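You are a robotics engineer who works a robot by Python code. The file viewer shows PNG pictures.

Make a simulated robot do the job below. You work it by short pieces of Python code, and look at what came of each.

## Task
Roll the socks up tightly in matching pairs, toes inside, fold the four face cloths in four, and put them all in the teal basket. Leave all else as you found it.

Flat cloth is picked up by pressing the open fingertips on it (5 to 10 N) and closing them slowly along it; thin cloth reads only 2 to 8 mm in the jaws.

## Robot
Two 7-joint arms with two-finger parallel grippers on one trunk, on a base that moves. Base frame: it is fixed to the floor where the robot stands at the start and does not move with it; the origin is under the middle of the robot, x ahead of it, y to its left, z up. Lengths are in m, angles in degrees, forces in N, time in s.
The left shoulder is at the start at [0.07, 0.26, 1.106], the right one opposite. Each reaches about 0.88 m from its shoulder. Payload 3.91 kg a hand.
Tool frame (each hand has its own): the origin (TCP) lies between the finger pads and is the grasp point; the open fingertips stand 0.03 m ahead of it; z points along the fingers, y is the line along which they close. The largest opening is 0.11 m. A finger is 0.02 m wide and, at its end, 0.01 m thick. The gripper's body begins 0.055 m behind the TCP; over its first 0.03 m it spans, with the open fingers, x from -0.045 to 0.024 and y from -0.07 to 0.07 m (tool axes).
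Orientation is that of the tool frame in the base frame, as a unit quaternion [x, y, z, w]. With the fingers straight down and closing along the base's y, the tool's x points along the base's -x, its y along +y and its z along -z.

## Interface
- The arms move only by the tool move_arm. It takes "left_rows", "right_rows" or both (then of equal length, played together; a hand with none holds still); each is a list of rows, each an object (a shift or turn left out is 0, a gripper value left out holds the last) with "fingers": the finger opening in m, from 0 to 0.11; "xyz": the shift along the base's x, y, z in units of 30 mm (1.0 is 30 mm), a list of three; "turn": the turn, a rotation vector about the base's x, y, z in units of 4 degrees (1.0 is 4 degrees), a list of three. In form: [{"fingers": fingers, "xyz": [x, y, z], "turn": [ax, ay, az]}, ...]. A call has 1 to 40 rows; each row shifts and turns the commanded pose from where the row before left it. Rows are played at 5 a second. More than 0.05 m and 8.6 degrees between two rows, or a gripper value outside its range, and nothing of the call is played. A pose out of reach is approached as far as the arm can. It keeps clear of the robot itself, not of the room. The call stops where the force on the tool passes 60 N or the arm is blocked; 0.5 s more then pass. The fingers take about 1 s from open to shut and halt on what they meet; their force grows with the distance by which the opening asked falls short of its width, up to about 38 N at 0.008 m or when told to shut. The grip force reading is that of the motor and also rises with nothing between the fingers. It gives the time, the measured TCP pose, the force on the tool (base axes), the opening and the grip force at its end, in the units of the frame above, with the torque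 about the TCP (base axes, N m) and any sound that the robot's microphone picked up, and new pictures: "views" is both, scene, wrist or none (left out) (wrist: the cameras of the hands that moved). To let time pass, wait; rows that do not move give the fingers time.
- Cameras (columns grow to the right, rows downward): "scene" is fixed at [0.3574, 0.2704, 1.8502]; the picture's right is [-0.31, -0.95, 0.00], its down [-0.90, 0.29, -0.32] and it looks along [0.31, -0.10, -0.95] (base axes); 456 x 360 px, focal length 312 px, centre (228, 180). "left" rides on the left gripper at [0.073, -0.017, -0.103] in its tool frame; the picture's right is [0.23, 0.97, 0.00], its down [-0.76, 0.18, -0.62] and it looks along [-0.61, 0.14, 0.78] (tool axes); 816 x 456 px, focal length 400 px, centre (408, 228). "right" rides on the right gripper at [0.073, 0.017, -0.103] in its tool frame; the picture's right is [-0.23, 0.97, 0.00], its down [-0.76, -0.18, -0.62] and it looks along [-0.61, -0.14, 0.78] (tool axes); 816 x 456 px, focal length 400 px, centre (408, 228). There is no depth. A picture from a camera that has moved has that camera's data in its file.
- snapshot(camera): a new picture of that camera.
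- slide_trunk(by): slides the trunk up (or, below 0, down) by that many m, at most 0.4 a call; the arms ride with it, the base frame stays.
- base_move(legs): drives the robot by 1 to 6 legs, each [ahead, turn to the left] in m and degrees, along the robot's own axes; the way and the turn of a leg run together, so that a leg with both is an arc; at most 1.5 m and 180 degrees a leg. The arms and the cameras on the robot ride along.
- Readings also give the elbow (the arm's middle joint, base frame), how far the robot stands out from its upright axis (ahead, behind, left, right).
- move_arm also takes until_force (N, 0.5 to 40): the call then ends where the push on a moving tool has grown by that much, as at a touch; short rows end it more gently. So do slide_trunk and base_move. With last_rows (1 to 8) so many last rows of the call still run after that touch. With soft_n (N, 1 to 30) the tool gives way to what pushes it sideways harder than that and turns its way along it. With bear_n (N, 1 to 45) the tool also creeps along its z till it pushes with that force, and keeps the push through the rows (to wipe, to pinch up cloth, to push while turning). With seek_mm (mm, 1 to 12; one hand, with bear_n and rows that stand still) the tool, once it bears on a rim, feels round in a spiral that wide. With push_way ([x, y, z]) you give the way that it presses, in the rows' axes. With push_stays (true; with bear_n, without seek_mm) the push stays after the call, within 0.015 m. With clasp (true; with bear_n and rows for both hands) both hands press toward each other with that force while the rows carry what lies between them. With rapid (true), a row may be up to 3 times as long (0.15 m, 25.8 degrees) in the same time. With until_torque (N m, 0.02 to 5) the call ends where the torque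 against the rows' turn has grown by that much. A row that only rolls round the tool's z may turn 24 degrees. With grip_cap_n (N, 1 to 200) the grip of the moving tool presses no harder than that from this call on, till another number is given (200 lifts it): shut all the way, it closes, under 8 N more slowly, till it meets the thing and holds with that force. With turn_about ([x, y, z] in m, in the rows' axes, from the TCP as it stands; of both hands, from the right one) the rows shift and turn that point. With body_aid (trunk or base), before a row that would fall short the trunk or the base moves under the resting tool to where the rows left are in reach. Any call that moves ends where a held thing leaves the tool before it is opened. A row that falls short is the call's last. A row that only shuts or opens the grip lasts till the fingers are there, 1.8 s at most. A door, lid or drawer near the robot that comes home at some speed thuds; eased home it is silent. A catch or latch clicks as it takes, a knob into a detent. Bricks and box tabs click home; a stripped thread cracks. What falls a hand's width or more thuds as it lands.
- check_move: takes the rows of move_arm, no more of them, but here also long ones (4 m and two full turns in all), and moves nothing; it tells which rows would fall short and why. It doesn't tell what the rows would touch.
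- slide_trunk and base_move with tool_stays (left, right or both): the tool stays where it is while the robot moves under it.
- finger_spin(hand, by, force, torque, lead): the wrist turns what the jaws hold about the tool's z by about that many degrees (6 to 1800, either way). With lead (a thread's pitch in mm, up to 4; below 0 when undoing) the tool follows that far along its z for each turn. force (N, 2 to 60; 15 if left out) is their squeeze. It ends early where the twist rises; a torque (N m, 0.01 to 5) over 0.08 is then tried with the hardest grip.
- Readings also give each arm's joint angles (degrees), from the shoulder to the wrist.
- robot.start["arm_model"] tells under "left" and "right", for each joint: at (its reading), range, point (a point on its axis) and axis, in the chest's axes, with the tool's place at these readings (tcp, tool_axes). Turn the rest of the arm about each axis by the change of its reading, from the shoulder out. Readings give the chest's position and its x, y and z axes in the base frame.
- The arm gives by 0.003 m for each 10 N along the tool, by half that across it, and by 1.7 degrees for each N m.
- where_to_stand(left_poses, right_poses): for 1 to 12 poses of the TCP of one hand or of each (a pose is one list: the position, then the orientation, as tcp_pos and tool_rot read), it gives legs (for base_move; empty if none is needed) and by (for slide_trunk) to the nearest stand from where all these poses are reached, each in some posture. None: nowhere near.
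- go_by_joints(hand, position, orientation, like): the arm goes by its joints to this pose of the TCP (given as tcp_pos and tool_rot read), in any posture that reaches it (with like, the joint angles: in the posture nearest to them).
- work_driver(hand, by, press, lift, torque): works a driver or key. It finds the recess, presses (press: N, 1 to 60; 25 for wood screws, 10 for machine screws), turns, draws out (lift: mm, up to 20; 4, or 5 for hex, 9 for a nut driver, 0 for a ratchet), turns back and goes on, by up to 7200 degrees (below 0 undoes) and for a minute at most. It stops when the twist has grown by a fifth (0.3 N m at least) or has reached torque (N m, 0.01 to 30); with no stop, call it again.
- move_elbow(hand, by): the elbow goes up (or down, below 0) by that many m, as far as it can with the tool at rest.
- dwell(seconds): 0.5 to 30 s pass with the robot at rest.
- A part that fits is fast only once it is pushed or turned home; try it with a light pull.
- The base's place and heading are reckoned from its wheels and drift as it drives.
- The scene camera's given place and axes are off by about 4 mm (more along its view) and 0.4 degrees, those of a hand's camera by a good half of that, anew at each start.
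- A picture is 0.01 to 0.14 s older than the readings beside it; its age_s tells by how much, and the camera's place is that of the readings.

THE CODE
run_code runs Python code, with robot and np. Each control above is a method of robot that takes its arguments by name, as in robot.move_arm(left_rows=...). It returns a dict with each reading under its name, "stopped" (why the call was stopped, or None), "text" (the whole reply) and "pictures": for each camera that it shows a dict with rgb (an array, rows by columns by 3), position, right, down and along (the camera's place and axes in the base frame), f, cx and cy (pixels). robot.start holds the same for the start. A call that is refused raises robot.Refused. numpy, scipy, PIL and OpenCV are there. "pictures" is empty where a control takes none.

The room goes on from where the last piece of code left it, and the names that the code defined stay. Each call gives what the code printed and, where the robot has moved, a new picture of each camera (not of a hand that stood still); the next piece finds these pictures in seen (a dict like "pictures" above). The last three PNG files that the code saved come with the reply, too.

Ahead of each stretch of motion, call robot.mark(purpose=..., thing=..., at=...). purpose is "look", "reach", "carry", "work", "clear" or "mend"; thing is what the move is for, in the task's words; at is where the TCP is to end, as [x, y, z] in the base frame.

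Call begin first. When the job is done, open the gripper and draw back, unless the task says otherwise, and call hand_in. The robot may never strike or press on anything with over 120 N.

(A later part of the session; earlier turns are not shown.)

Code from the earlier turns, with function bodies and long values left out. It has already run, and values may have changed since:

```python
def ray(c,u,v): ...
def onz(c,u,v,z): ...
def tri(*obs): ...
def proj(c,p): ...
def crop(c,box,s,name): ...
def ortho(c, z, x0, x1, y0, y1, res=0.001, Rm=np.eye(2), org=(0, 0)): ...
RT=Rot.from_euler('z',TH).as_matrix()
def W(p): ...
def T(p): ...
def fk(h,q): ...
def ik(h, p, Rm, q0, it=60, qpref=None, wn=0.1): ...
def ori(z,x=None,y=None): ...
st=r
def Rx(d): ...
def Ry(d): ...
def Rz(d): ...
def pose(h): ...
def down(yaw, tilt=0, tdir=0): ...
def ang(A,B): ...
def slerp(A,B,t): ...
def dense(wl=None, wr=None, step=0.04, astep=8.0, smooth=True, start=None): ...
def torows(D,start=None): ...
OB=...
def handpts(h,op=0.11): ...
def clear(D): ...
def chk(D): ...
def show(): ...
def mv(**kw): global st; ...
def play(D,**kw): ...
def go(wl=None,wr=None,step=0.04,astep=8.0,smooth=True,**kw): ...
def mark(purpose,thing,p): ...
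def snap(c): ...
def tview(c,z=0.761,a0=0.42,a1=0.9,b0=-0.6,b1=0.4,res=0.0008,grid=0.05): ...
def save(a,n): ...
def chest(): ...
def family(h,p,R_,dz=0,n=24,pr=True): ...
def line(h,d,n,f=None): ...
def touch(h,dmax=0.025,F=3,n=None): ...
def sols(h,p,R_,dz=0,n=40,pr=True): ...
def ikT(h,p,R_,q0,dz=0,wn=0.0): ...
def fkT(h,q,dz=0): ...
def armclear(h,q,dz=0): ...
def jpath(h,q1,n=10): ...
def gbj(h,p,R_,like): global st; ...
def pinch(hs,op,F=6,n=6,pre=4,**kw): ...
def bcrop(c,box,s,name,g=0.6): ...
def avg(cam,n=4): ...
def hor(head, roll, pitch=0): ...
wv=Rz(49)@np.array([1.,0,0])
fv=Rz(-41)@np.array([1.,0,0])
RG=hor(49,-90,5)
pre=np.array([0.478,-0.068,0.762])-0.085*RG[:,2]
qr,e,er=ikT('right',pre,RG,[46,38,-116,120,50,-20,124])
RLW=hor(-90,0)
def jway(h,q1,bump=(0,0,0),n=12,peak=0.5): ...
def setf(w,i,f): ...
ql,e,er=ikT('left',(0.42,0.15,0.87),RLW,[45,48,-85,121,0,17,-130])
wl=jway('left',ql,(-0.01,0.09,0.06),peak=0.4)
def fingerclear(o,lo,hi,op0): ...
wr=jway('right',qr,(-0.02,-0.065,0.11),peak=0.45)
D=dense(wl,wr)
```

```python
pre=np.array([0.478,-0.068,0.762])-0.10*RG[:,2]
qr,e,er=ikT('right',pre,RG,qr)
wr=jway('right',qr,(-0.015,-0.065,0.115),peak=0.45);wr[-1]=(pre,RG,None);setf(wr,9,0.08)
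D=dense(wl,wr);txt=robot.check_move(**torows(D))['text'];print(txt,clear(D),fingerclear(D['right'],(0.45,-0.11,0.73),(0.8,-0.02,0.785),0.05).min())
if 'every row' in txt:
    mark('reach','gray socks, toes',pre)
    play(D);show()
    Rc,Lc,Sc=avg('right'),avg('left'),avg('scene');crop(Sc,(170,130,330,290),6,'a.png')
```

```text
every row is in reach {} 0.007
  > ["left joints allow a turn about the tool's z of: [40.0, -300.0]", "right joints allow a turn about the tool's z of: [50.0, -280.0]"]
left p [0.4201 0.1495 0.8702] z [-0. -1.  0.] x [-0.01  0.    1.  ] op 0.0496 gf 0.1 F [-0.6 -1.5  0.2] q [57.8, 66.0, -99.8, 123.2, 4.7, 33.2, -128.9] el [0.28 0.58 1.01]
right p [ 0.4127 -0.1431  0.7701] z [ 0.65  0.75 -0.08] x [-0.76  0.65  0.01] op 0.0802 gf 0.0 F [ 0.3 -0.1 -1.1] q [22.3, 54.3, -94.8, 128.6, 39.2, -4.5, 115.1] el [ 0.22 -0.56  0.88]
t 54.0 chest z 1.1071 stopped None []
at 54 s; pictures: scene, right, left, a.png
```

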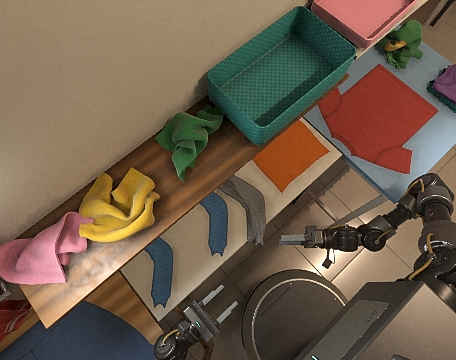

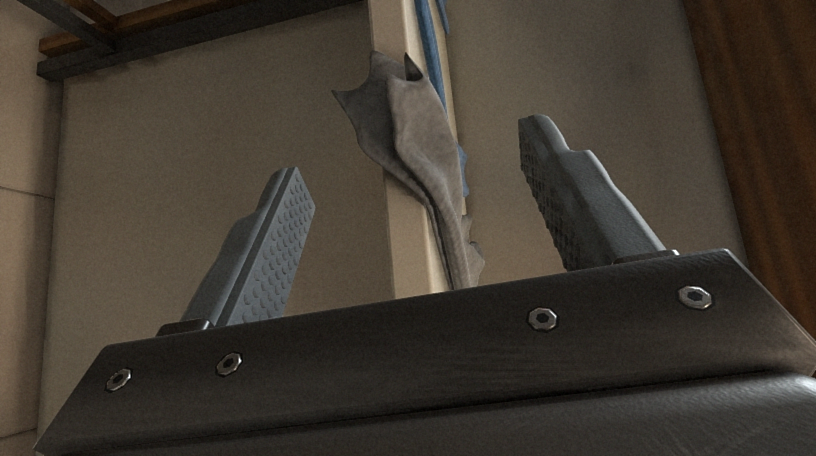

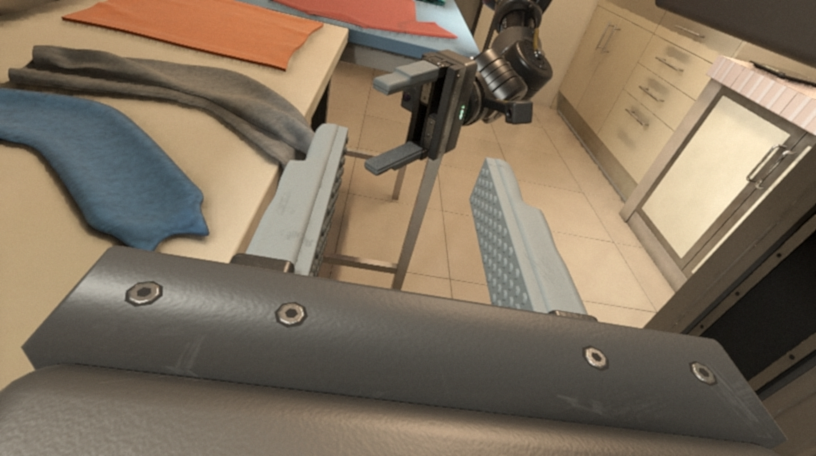

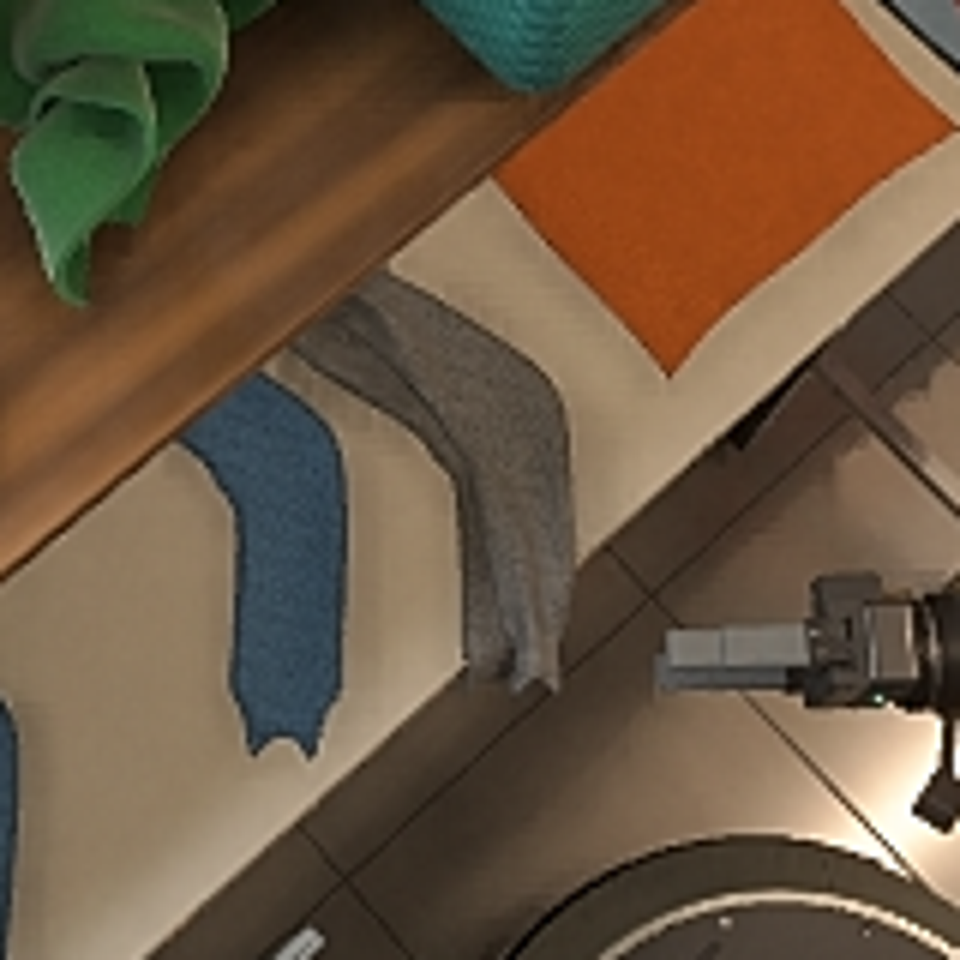

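```python
def ona(c,u,v,a):
    o,d=ray(c,u,v);o=T(o);d=T(d);return o+d*(a-o[0])/d[0]
print('shelf underside',ona(Rc,683,0,0.85),ona(Rc,745,250,0.85))
print('table front face',ona(Rc,369,0,0.505),ona(Rc,396,296,0.505),ona(Rc,402,0,0.505),ona(Rc,436,290,0.505))
bcrop(Rc,(300,20,500,220),5,'a.png',0.6)
crop(Sc,(235,220,275,260),24,'b.png')
def epi(c,u,v,c2,ds):
    o,d=ray(c,u,v)
    for s in ds:print('   ',T(o+d*s),proj(c2,o+d*s).round(1))
for uv in [(333,90),(372,52),(406,53),(388,80)]:
    print(uv);epi(Rc,*uv,Sc,[0.2,0.22,0.24,0.26])
```

```text
shelf underside [0.85   0.1952 1.0852] [ 0.85   -0.1483  1.0852]
table front face [0.505  0.0168 0.7387] [ 0.505  -0.1684  0.7397] [0.505  0.0108 0.7598] [ 0.505  -0.1673  0.762 ]
(333, 90)
    [ 0.4512 -0.0725  0.7324] [263.2 247.5]
    [ 0.4672 -0.0625  0.7259] [257.8 246.2]
    [ 0.4833 -0.0525  0.7195] [252.5 244.9]
    [ 0.4994 -0.0425  0.713 ] [247.3 243.5]
(372, 52)
    [ 0.4493 -0.0592  0.7531] [261.4 249.8]
    [ 0.4652 -0.0479  0.7488] [255.7 248.7]
    [ 0.4811 -0.0365  0.7444] [250.1 247.5]
    [ 0.497  -0.0252  0.74  ] [244.6 246.4]
(406, 53)
    [ 0.4536 -0.0606  0.768 ] [261.2 248.1]
    [ 0.47   -0.0494  0.7651] [255.5 246.8]
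    [ 0.4863 -0.0382  0.7622] [249.8 245.4]
    [ 0.5026 -0.027   0.7593] [244.2 244.1]
(388, 80)
    [ 0.4574 -0.0697  0.7575] [262.1 245.9]
    [ 0.4741 -0.0594  0.7536] [256.5 244.3]
    [ 0.4908 -0.0491  0.7496] [251.  242.8]
    [ 0.5075 -0.0388  0.7457] [245.5 241.3]
at 54 s; pictures: a.png, b.png
```

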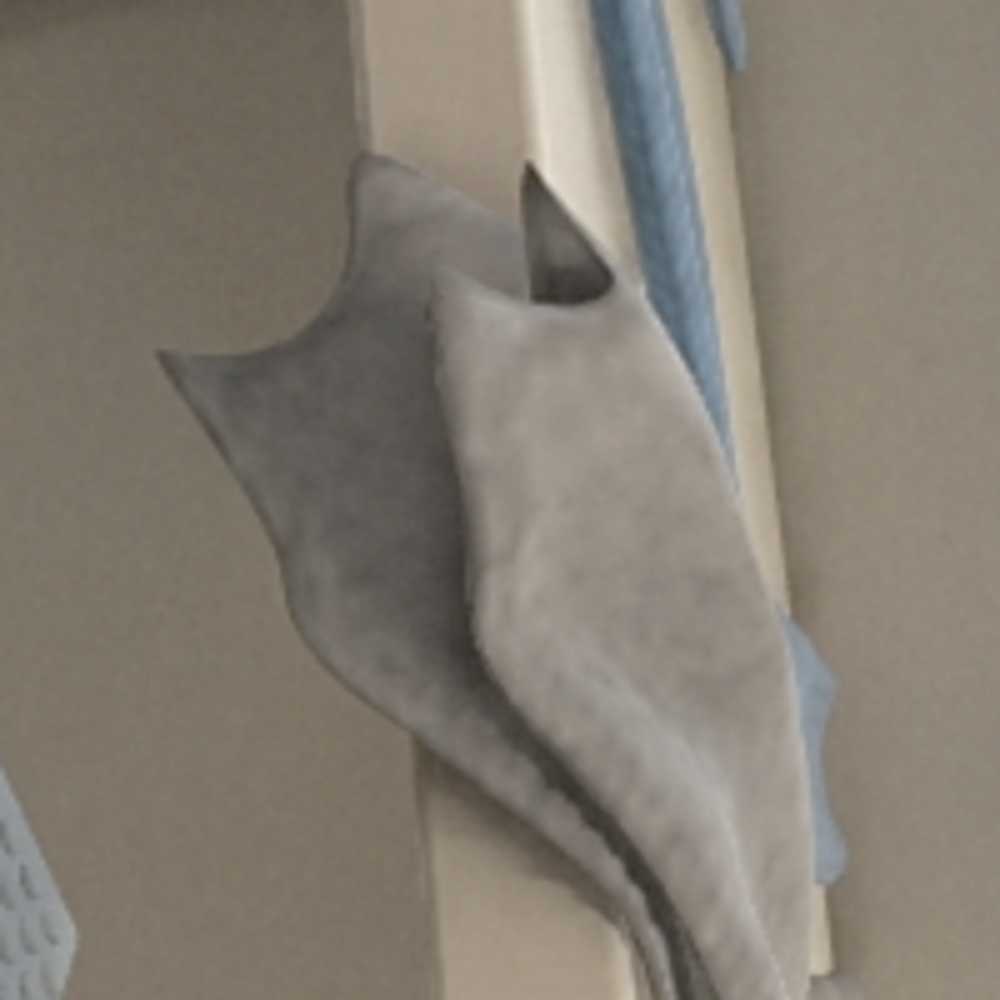

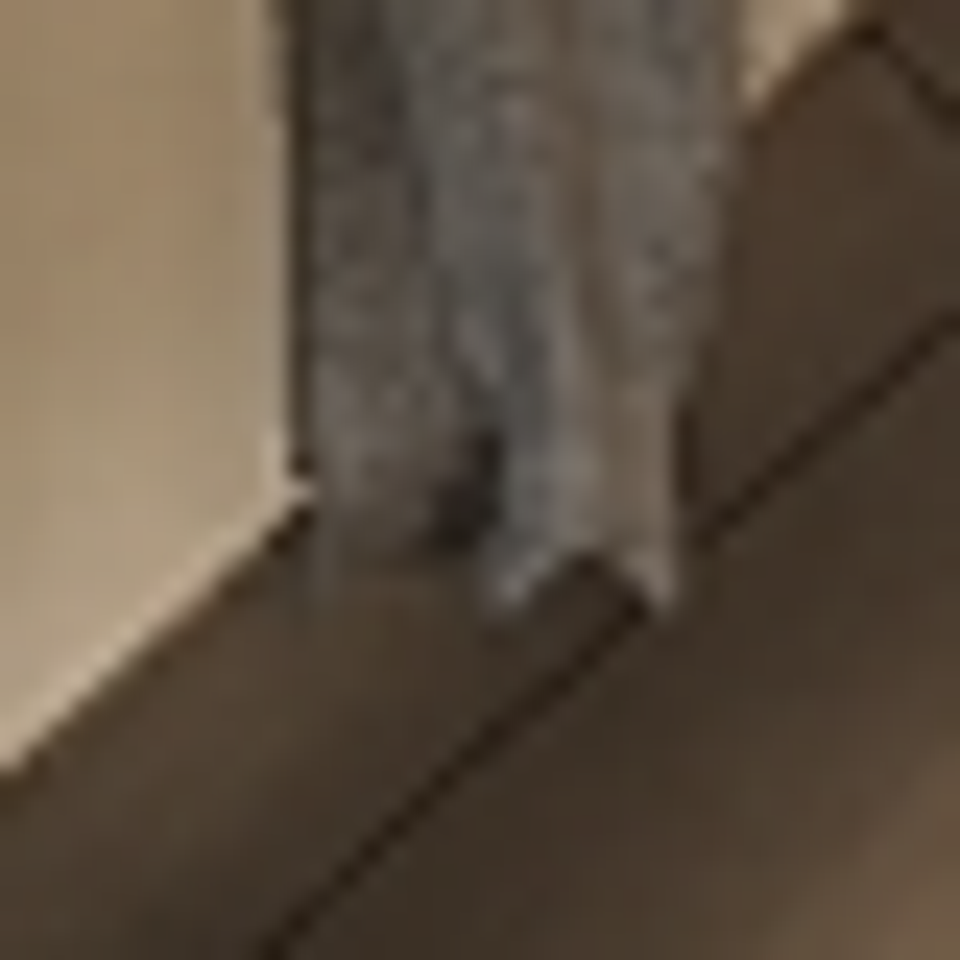

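```python
OB['shelf']=([0.628,-0.55,1.085],[0.87,0.48,1.105]);OB['table']=([0.505,-0.535,0.738],[0.85,0.345,0.76])
def fw(f,w,z): return fv*f+wv*w+np.array([0,0,z])
mark('reach','gray socks, toes',fw(0.411,0.261,0.80))
go(wr=[(fw(0.410,0.18,0.756),RG,0.09),(fw(0.410,0.246,0.754),RG)],step=0.025,smooth=False);show()
Rc=avg('right');bcrop(Rc,(200,0,620,320),3,'a.png',0.6)
```

```text
> ["right joints allow a turn about the tool's z of: [50.0, -290.0]"]
left p [0.42   0.1494 0.8703] z [-0. -1.  0.] x [-0.  0.  1.] op 0.0496 gf 0.1 F [-0.7 -1.9  0.2] q [57.9, 66.0, -99.7, 123.3, 4.7, 33.2, -128.7] el [0.28 0.58 1.  ]
right p [ 0.471  -0.0832  0.7538] z [ 0.65  0.75 -0.09] x [-0.76  0.65 -0.  ] op 0.0901 gf 0.1 F [ 0.3 -0.5 -1. ] q [28.7, 43.0, -92.9, 119.4, 35.5, -11.0, 119.8] el [ 0.27 -0.51  0.84]
t 55.2 chest z 1.1063 stopped None []
at 55 s; pictures: scene, right, left, a.png
```

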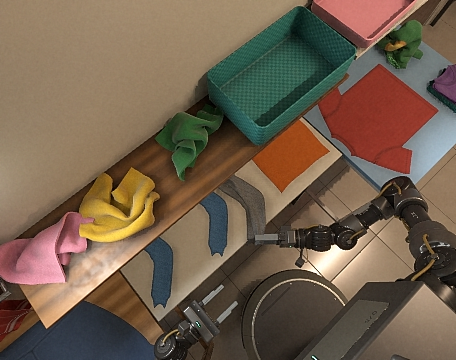

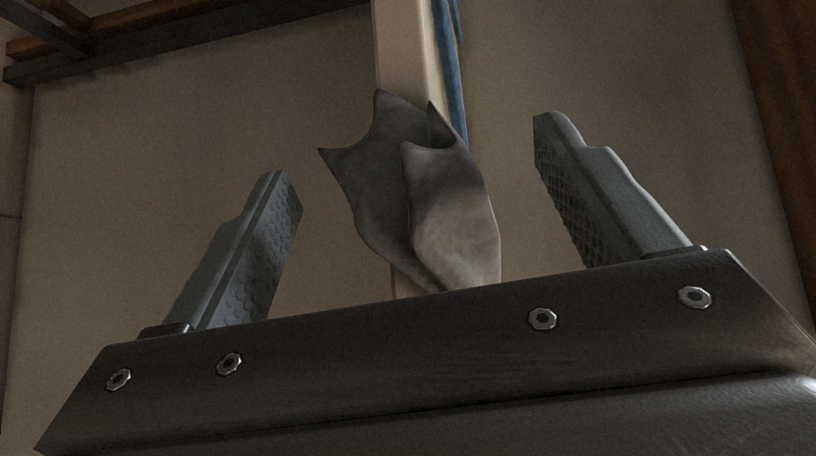

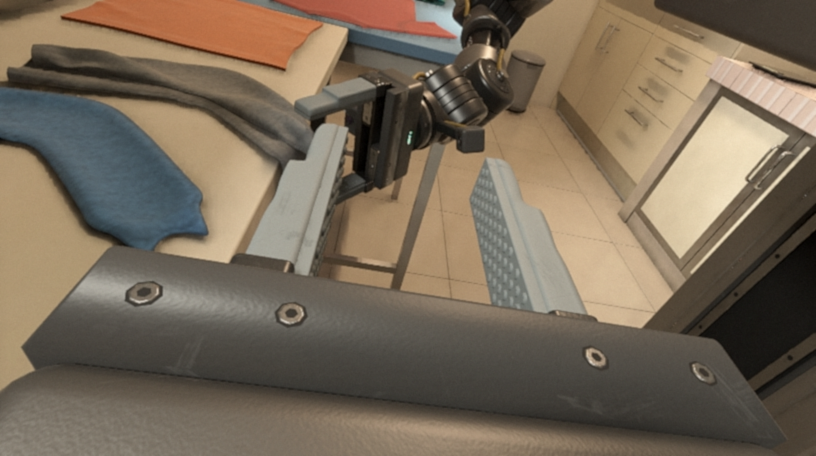

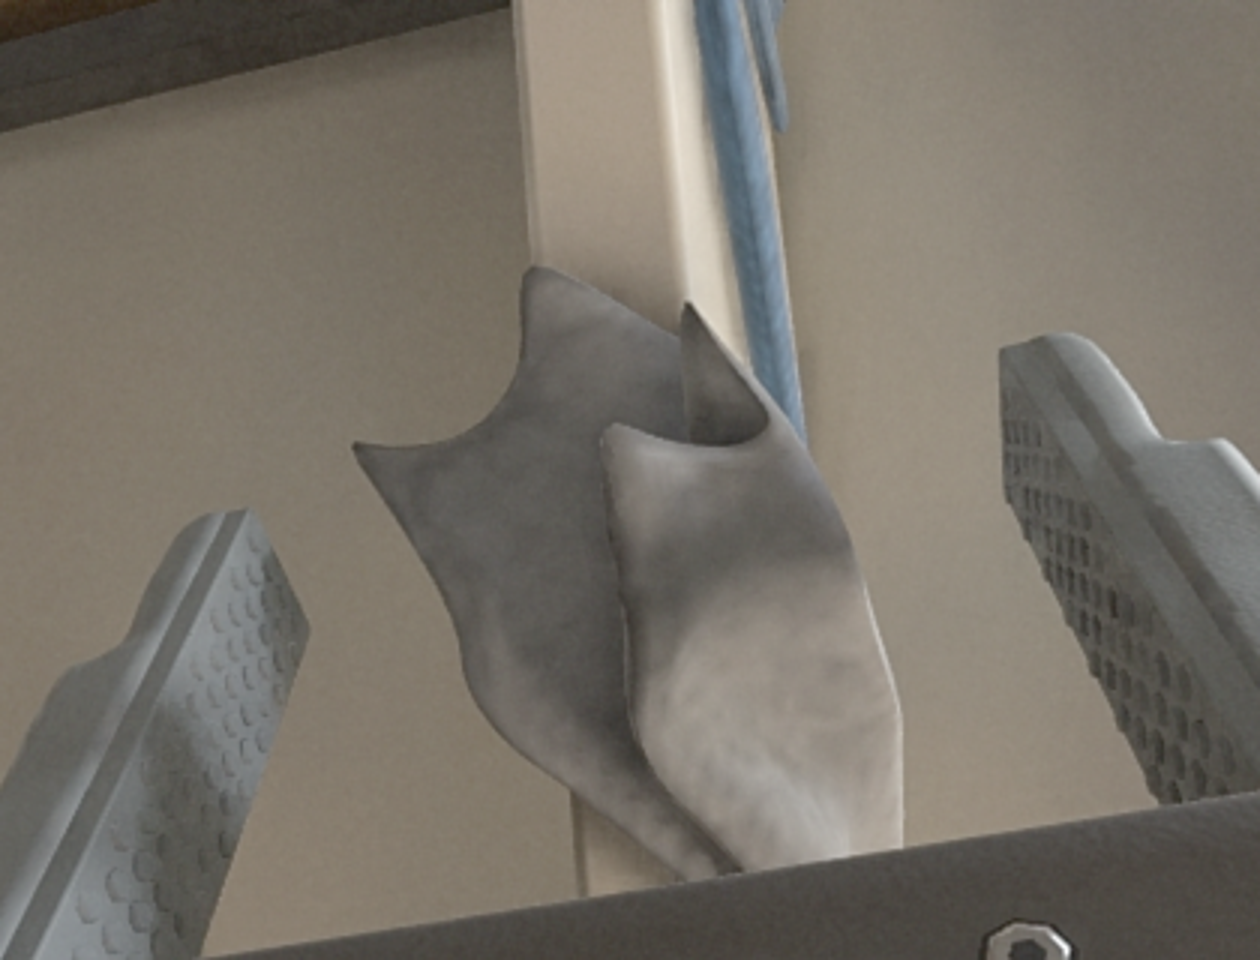

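```python
go(wr=[(fw(0.410,0.246,0.78),RG,0.06),(fw(0.410,0.247,0.80),RG,0.04),(fw(0.413,0.262,0.80),RG,0.04)],step=0.012,smooth=False)
Rc=avg('right',2);bcrop(Rc,(200,0,620,320),2.5,'a.png',0.6)
go(wr=[(fw(0.413,0.262,0.793),RG,0.015),(fw(0.413,0.262,0.787),RG,0.0),(None,None,0.0)],step=0.005,smooth=False);show()
Rc=avg('right',2);bcrop(Rc,(200,0,620,320),2.5,'b.png',0.6)
crop(avg('scene'),(210,180,310,280),10,'c.png')
```

```text
> ["right joints allow a turn about the tool's z of: [50.0, -290.0]"]
  > ["right joints allow a turn about the tool's z of: [50.0, -290.0]"]
left p [0.4202 0.1495 0.8699] z [-0. -1.  0.] x [-0.  0.  1.] op 0.0496 gf 0.1 F [-0.8 -1.6  0.3] q [57.9, 65.9, -99.7, 123.1, 4.7, 33.2, -128.7] el [0.28 0.58 1.  ]
right p [ 0.4832 -0.0724  0.7865] z [ 0.66  0.75 -0.09] x [-0.75  0.66 -0.  ] op 0.0034 gf 38.0 F [ 0.1  0.1 -1.1] q [31.7, 42.2, -91.7, 123.3, 34.4, -17.0, 120.0] el [ 0.29 -0.5   0.85]
t 57.9 chest z 1.1068 stopped None []
at 58 s; pictures: scene, right, a.png, b.png, c.png
```

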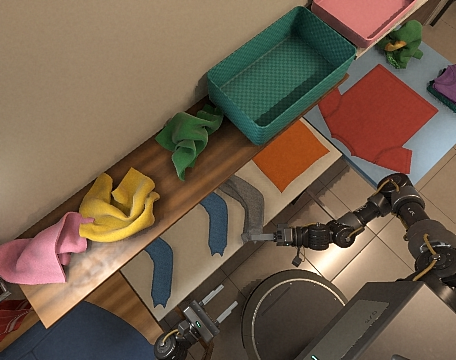

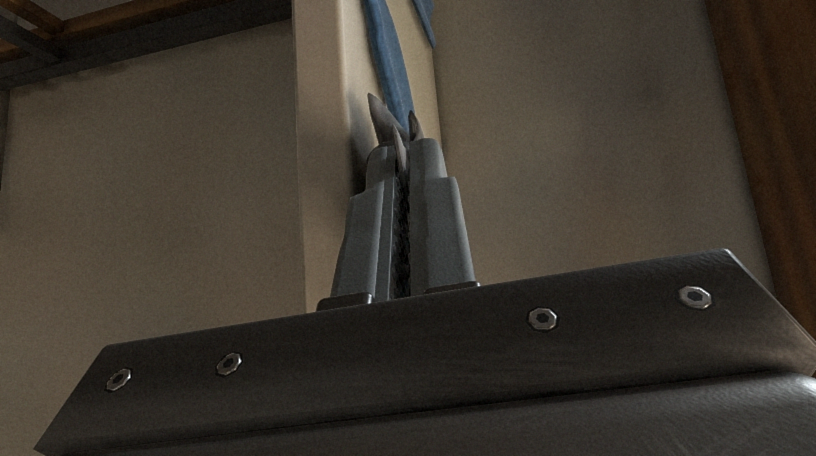

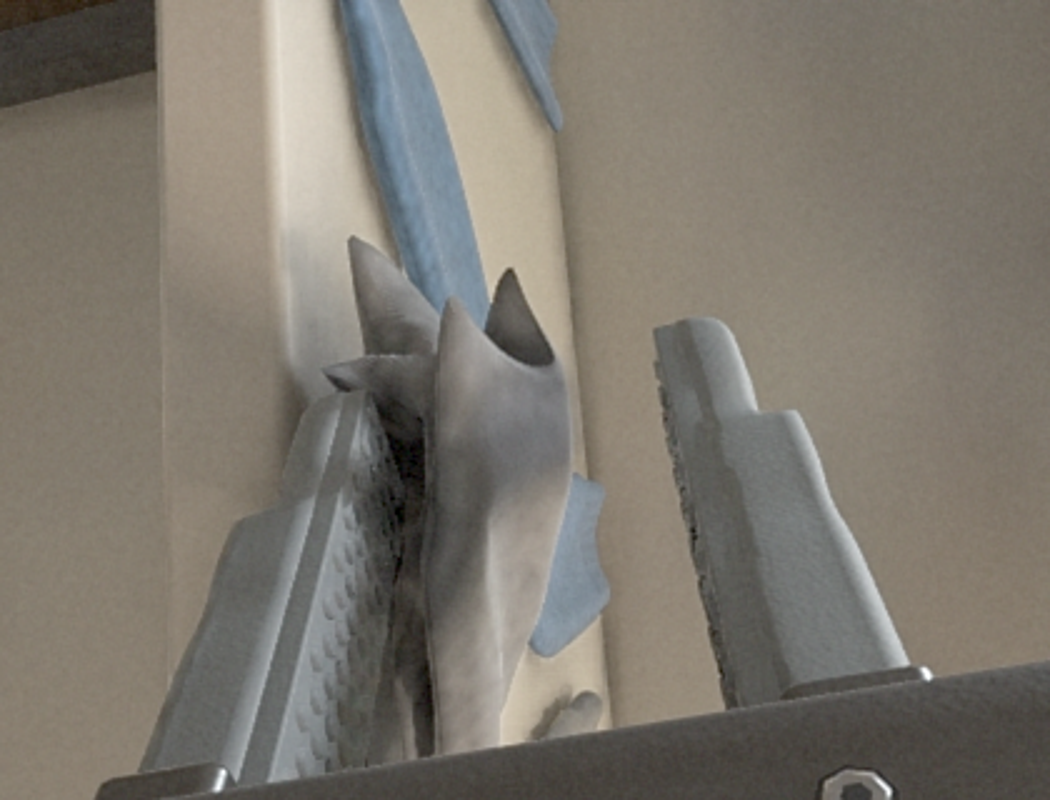

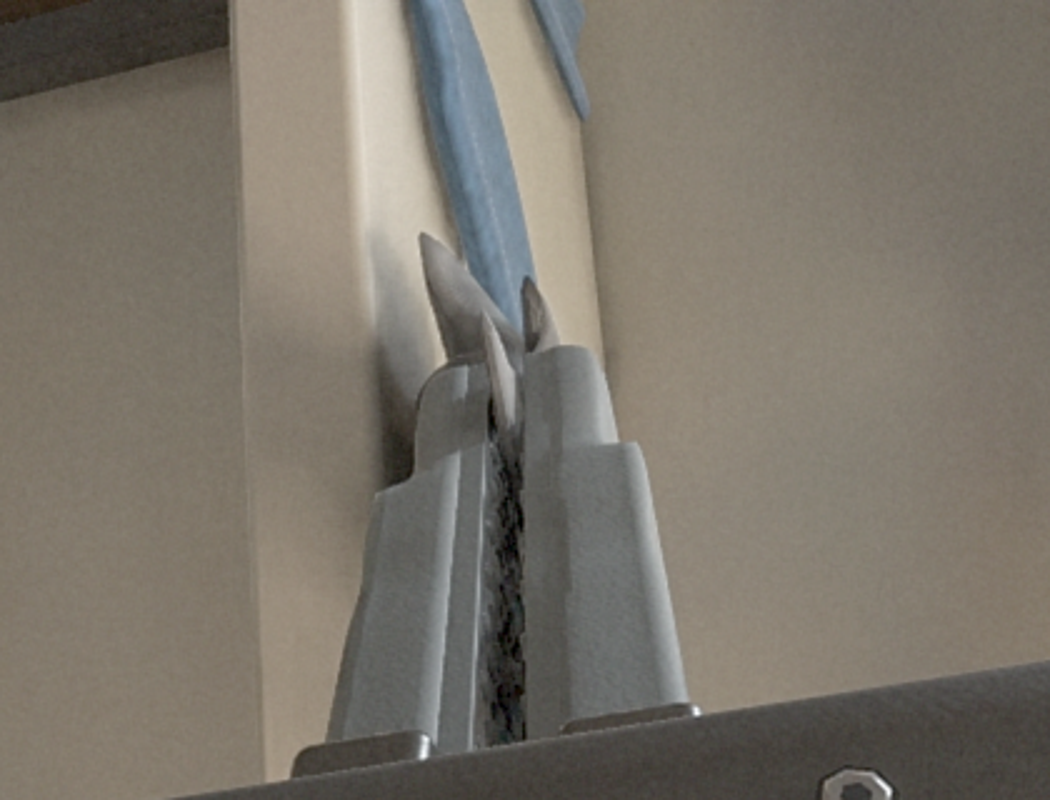

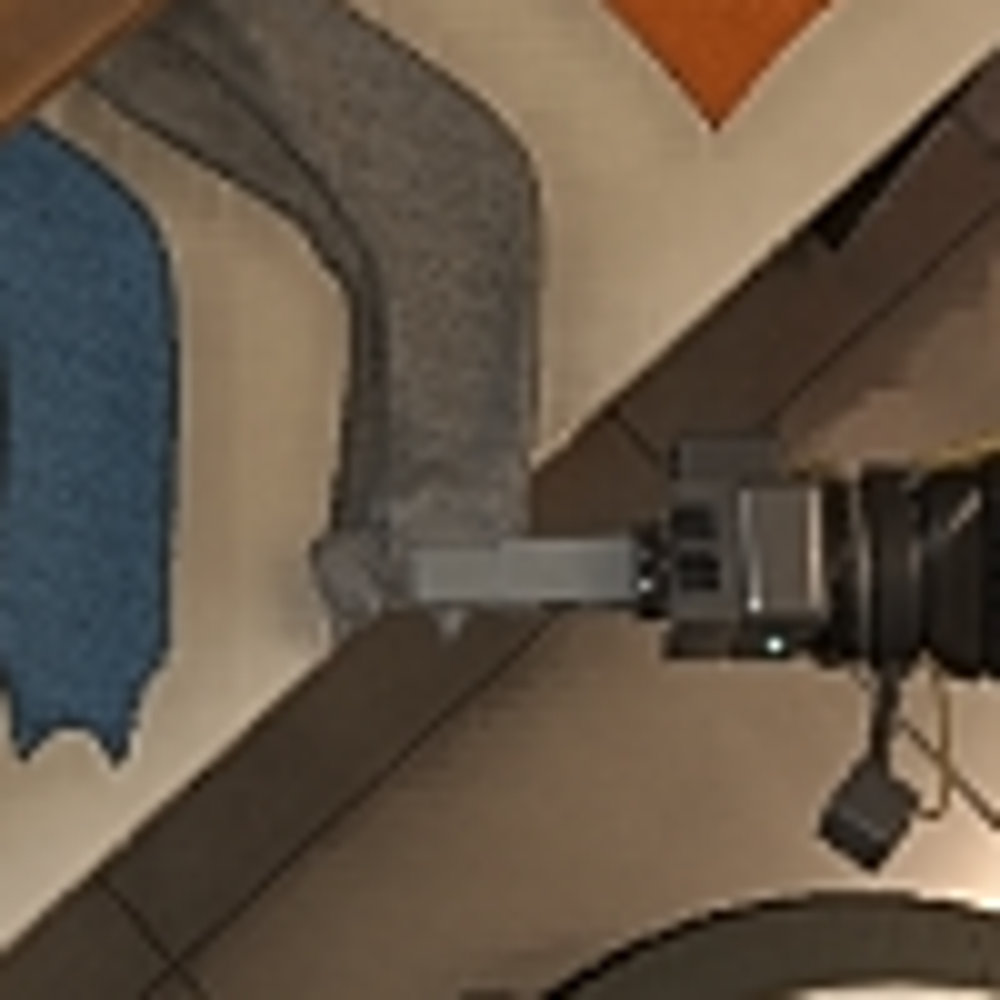

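```python
mark('mend','gray socks, toes',fw(0.39,0.24,0.75))
p0,_=pose('right')
go(wr=[(p0+[-0.036,0,-0.015],RG)],step=0.012)
RG2=hor(49,-110,3)
p1,_=pose('right')
go(wr=[(p1+[0,0,-0.004],None,0.04),(p1+[0,0,-0.028]+0.004*fv,RG2,0.08),(None,None,0.08)],step=0.012,smooth=False);show()
Rc=avg('right',2);bcrop(Rc,(200,0,620,320),2.5,'a.png',0.6)
crop(avg('scene'),(210,190,310,290),10,'c.png')
```

```text
> ["right joints allow a turn about the tool's z of: [60.0, -280.0]"]
  > ["right joints allow a turn about the tool's z of: [80.0, -270.0]"]
left p [0.4203 0.1496 0.87  ] z [-0. -1.  0.] x [-0.  0.  1.] op 0.0496 gf 0.1 F [-0.9 -1.7  0.4] q [57.9, 66.0, -99.7, 123.2, 4.7, 33.2, -128.7] el [0.28 0.58 1.  ]
right p [ 0.4501 -0.0754  0.7434] z [ 0.65  0.75 -0.05] x [-0.72  0.6  -0.34] op 0.0796 gf 0.1 F [-0.1  0.2 -1. ] q [25.8, 41.3, -94.9, 118.3, 39.6, -7.4, 96.5] el [ 0.26 -0.5   0.83]
t 60.2 chest z 1.1061 stopped None []
at 60 s; pictures: scene, right, a.png, c.png
```

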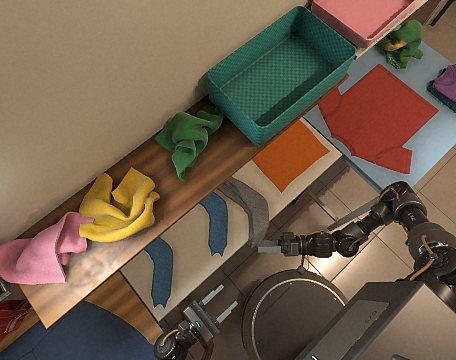

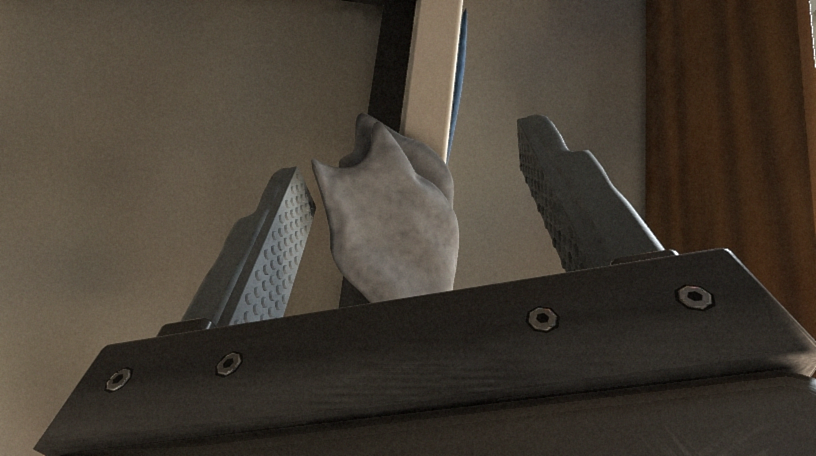

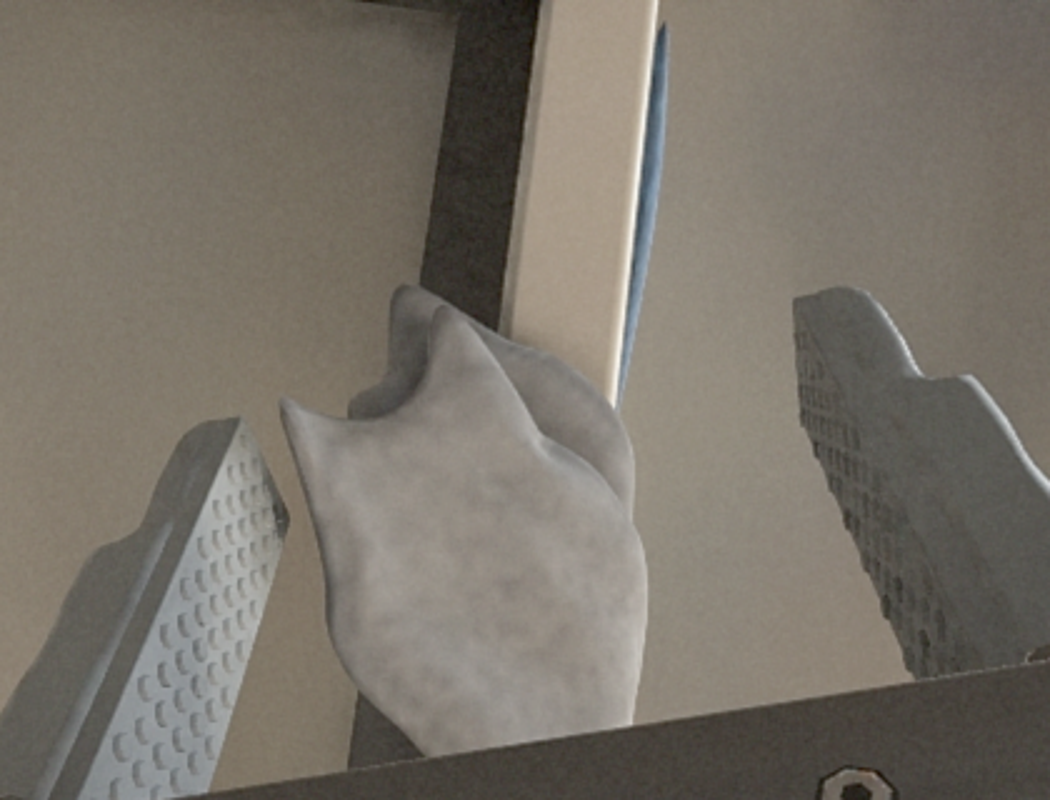

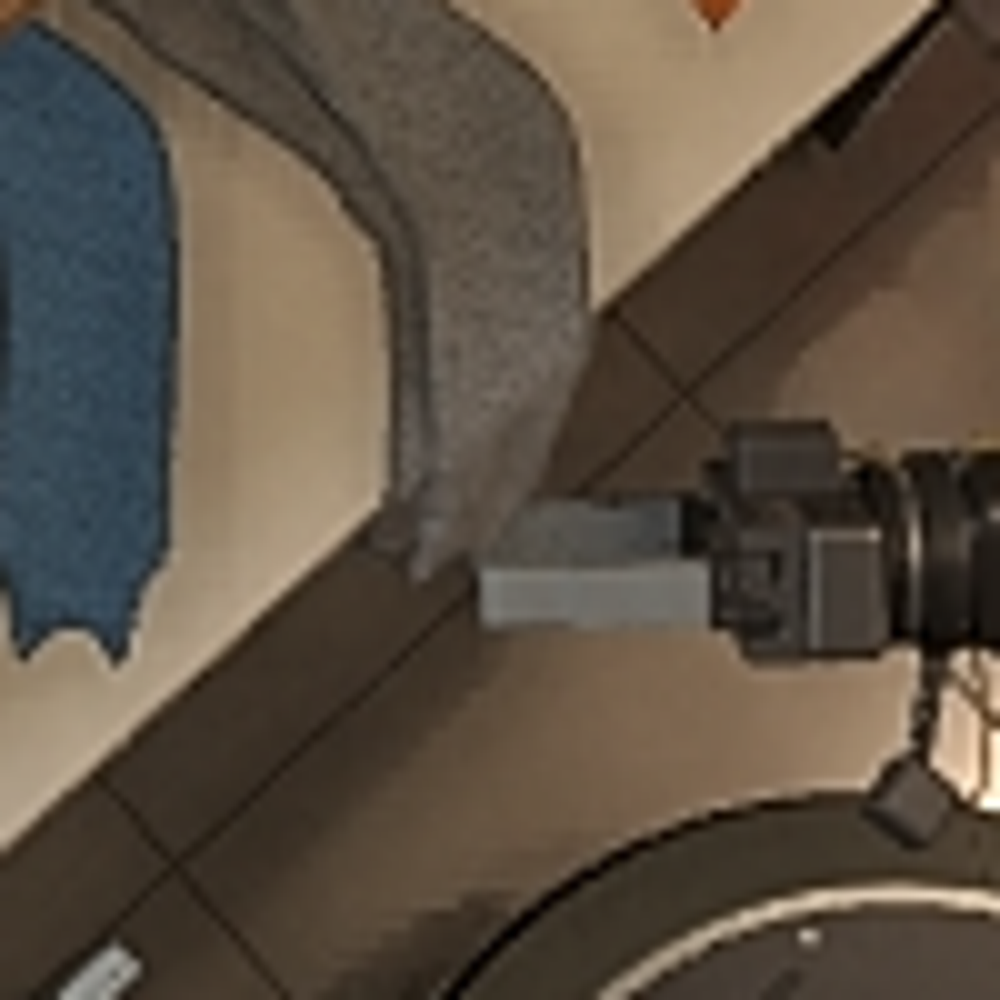

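```python
Sc=avg('scene')
def FW(p): return np.array([p@fv,p@wv,p[2]]).round(4)
for o in ([(Rc,375,123),(Sc,252,247.7)],[(Rc,362,114),(Sc,246.5,245)]):
    p,e=tri(*o);print(T(p),FW(T(p)),e)
for uv in [(313,160),(333,255),(372,302)]:
    o,d=ray(Rc,*uv);print(uv,[ (FW(T(o+d*s)),proj(Sc,o+d*s).round(0)) for s in (0.12,0.135,0.15,0.165)])
print(FW(pose('right')[0]))
```

```text
[ 0.4753 -0.0398  0.7286] [0.3848 0.2817 0.7286] [0.0036, 0.0036]
[ 0.4943 -0.0304  0.7212] [0.3929 0.3014 0.7212] [0.006, 0.006]
(313, 160) [(array([0.3738, 0.2351, 0.7153]), array([265., 252.])), (array([0.3812, 0.2477, 0.7121]), array([261., 250.])), (array([0.3886, 0.2603, 0.7088]), array([257., 248.])), (array([0.396 , 0.273 , 0.7056]), array([253., 246.]))]
(333, 255) [(array([0.396 , 0.2203, 0.724 ]), array([269., 246.])), (array([0.4062, 0.2311, 0.7219]), array([265., 243.])), (array([0.4164, 0.2419, 0.7198]), array([262., 240.])), (array([0.4266, 0.2528, 0.7177]), array([259., 237.]))]
(372, 302) [(array([0.4053, 0.2123, 0.7371]), array([271., 242.])), (array([0.4166, 0.2221, 0.7367]), array([268., 239.])), (array([0.428 , 0.2319, 0.7362]), array([265., 236.])), (array([0.4393, 0.2417, 0.7357]), array([263., 233.]))]
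[0.3892 0.2383 0.7434]
at 60 s; pictures: none, as the robot has not moved
```

```python
RG3=hor(49,-120,-8)
go(wr=[(fw(0.399,0.236,0.738),RG3,0.10),(None,None,0.10),(fw(0.399,0.259,0.740),RG3)],step=0.012,smooth=False);show()
Rc=avg('right',2);bcrop(Rc,(200,0,620,320),2.5,'a.png',0.6)
crop(avg('scene'),(210,190,310,290),10,'c.png')
```

```text
> ["right joints allow a turn about the tool's z of: [90.0, -270.0]"]
left p [0.4203 0.1495 0.8698] z [-0. -1.  0.] x [-0.  0.  1.] op 0.0496 gf 0.0 F [-0.8 -1.8  0.3] q [57.9, 66.0, -99.7, 123.2, 4.7, 33.2, -128.7] el [0.28 0.58 1.  ]
right p [ 0.4708 -0.0665  0.7405] z [0.65 0.75 0.14] x [-0.61  0.62 -0.5 ] op 0.0996 gf 0.1 F [ 0.2  0.1 -1.3] q [25.3, 36.7, -94.4, 107.6, 44.4, 6.7, 90.3] el [ 0.26 -0.47  0.81]
t 61.8 chest z 1.1061 stopped None []
at 62 s; pictures: scene, right, left, a.png, c.png
```

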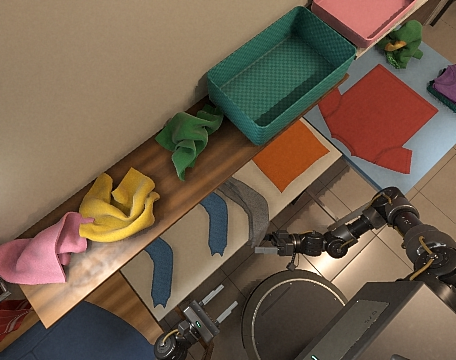

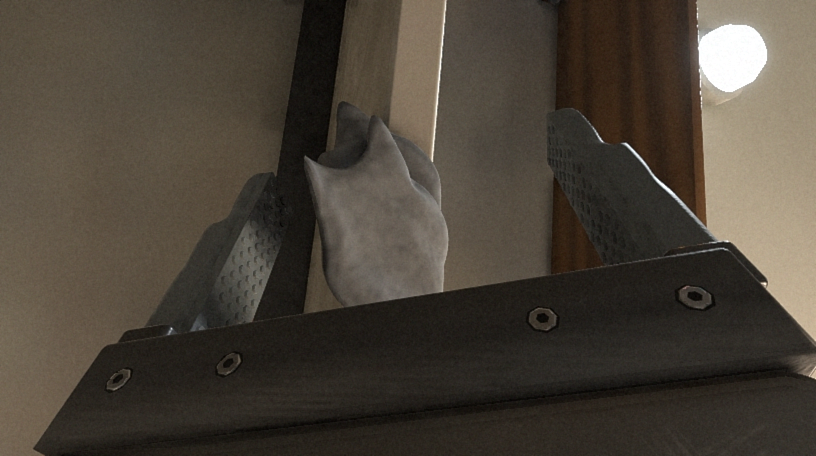

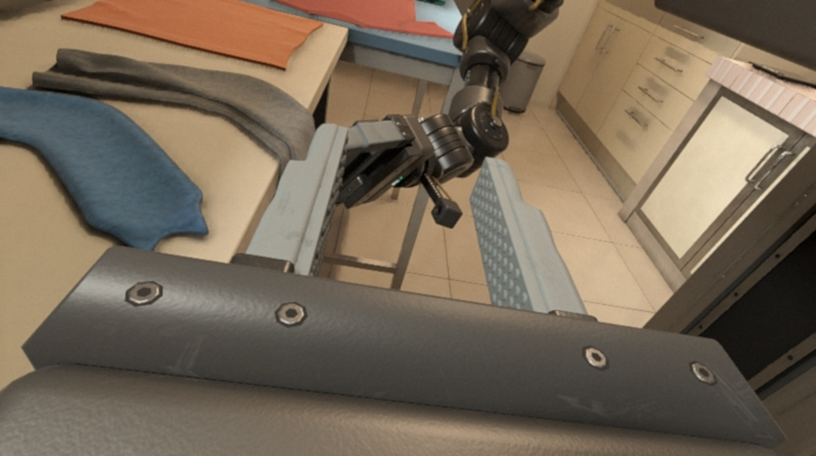

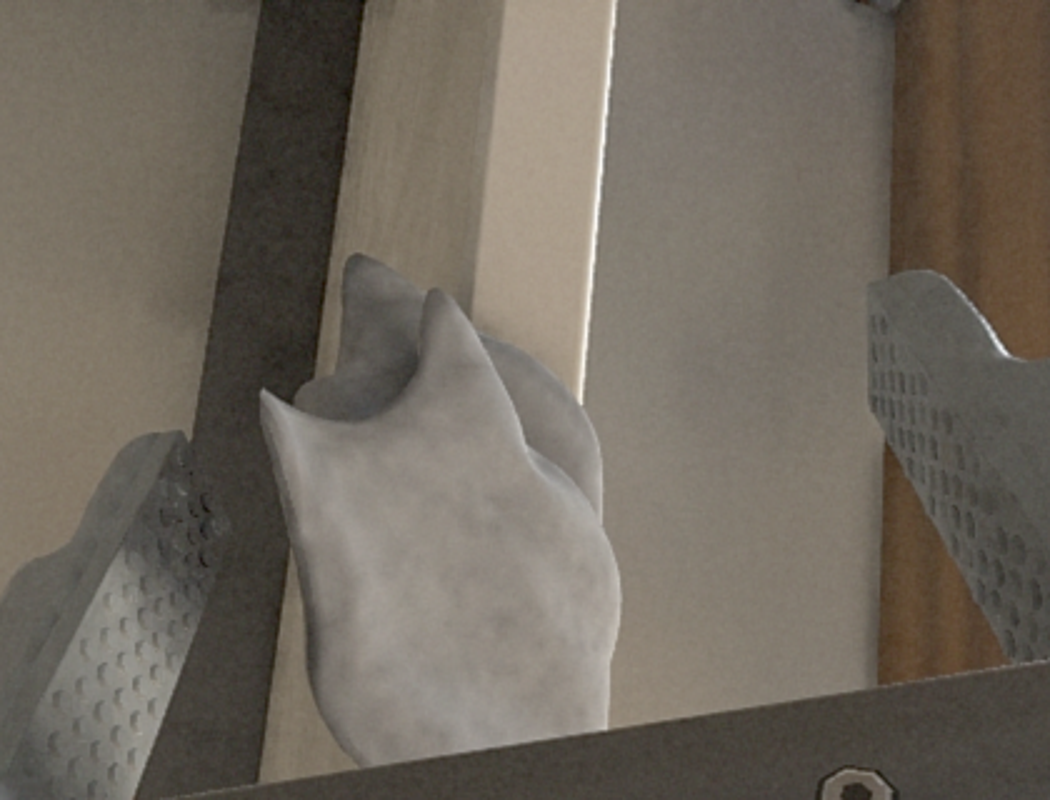

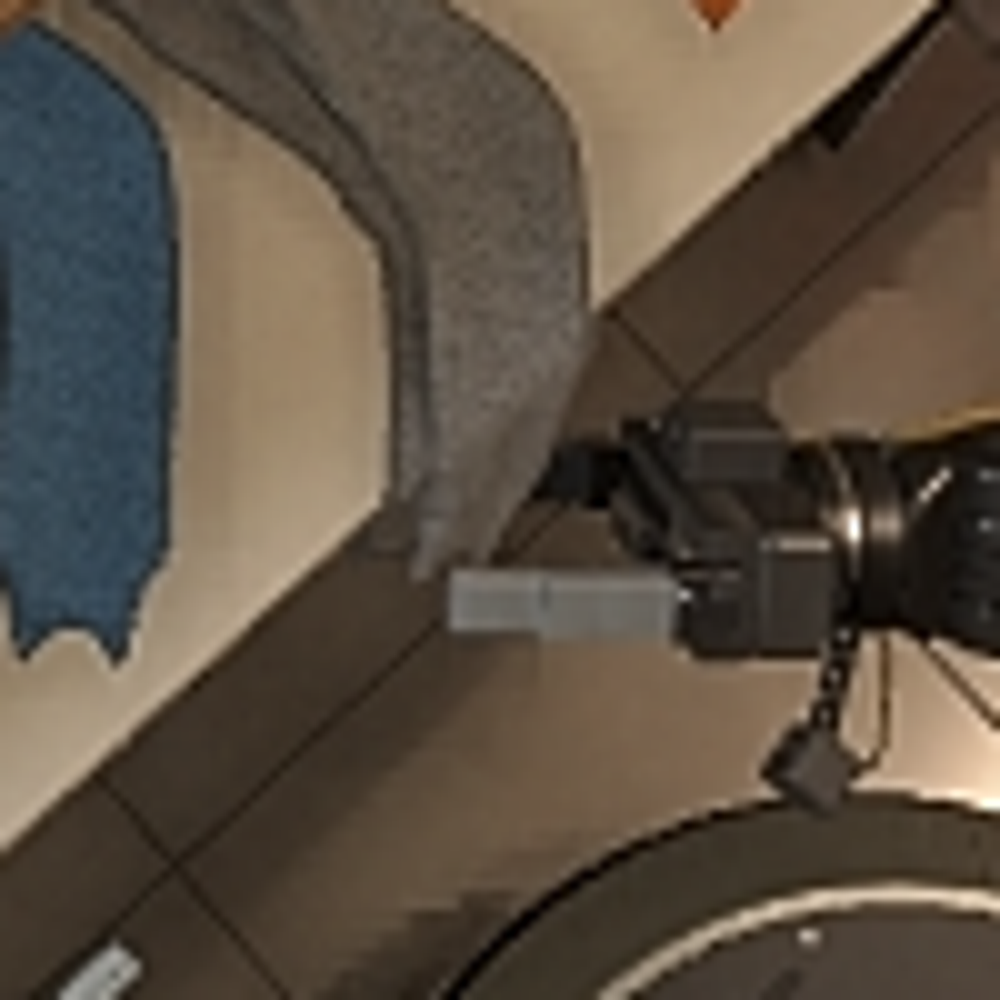

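```python
def tool(h,pT):
    p,R_=pose(h);return (R_.T@(np.array(pT)-p)).round(4)
Rprev=dict(Rc)
p1_=fw(0.3892,0.2383,0.7434)
# earlier camera, rebuilt from the earlier pose
def camat(h,p,R_):
    c=snap(h);p0,R0=pose(h);M=RT@R_@R0.T@RT.T
    d=dict(c);d['position']=W(p)+M@(c['position']-W(p0))
    for k in('right','down','along'):d[k]=M@c[k]
    return d
C0=camat('right',np.array([0.4501,-0.0754,0.7434]),RG2)
for n,a,b in [('top near',(313,160),(305,156)),('top far',(375,123),(374,116)),('bot far',(362,114),(342,102)),('bot near',(340,162),(319,156))]:
    p,e=tri((C0,*a),(Rc,*b));print(n,FW(T(p)),tool('right',T(p)),e)
```

```text
top near [0.3911 0.265  0.7076] [ 0.0236 -0.025   0.0018] [0.0004, 0.0004]
top far [0.3823 0.2845 0.7278] [ 0.0224 -0.0056  0.0239] [0.0002, 0.0002]
bot far [0.3915 0.3122 0.7191] [ 0.0205 -0.021   0.0502] [0.0001, 0.0001]
bot near [0.4055 0.2908 0.7131] [ 0.0101 -0.0306  0.0281] [0.0005, 0.0005]
at 62 s; pictures: none, as the robot has not moved
```

```python
mv(right_rows=[{'fingers':x} for x in (0.075,0.05,0.03,0.015,0.0,0.0)]);show()
Rc=avg('right',2);bcrop(Rc,(200,0,620,320),2.5,'a.png',0.6)
crop(avg('scene'),(210,190,310,290),10,'c.png')
```

```text
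> ["right joints allow a turn about the tool's z of: [90.0, -270.0]"]
left p [0.4202 0.1495 0.8699] z [-0. -1.  0.] x [-0.  0.  1.] op 0.0496 gf 0.1 F [-1.1 -1.4  0.5] q [57.9, 66.0, -99.7, 123.2, 4.7, 33.2, -128.7] el [0.28 0.58 1.  ]
right p [ 0.4714 -0.0662  0.7408] z [0.65 0.75 0.14] x [-0.61  0.62 -0.5 ] op 0.0061 gf 4.0 F [ 0.4  0.2 -1.5] q [25.3, 36.7, -94.3, 107.6, 44.3, 6.6, 90.3] el [ 0.26 -0.47  0.81]
t 69.0 chest z 1.1061 stopped None []
at 69 s; pictures: scene, right, a.png, c.png
```

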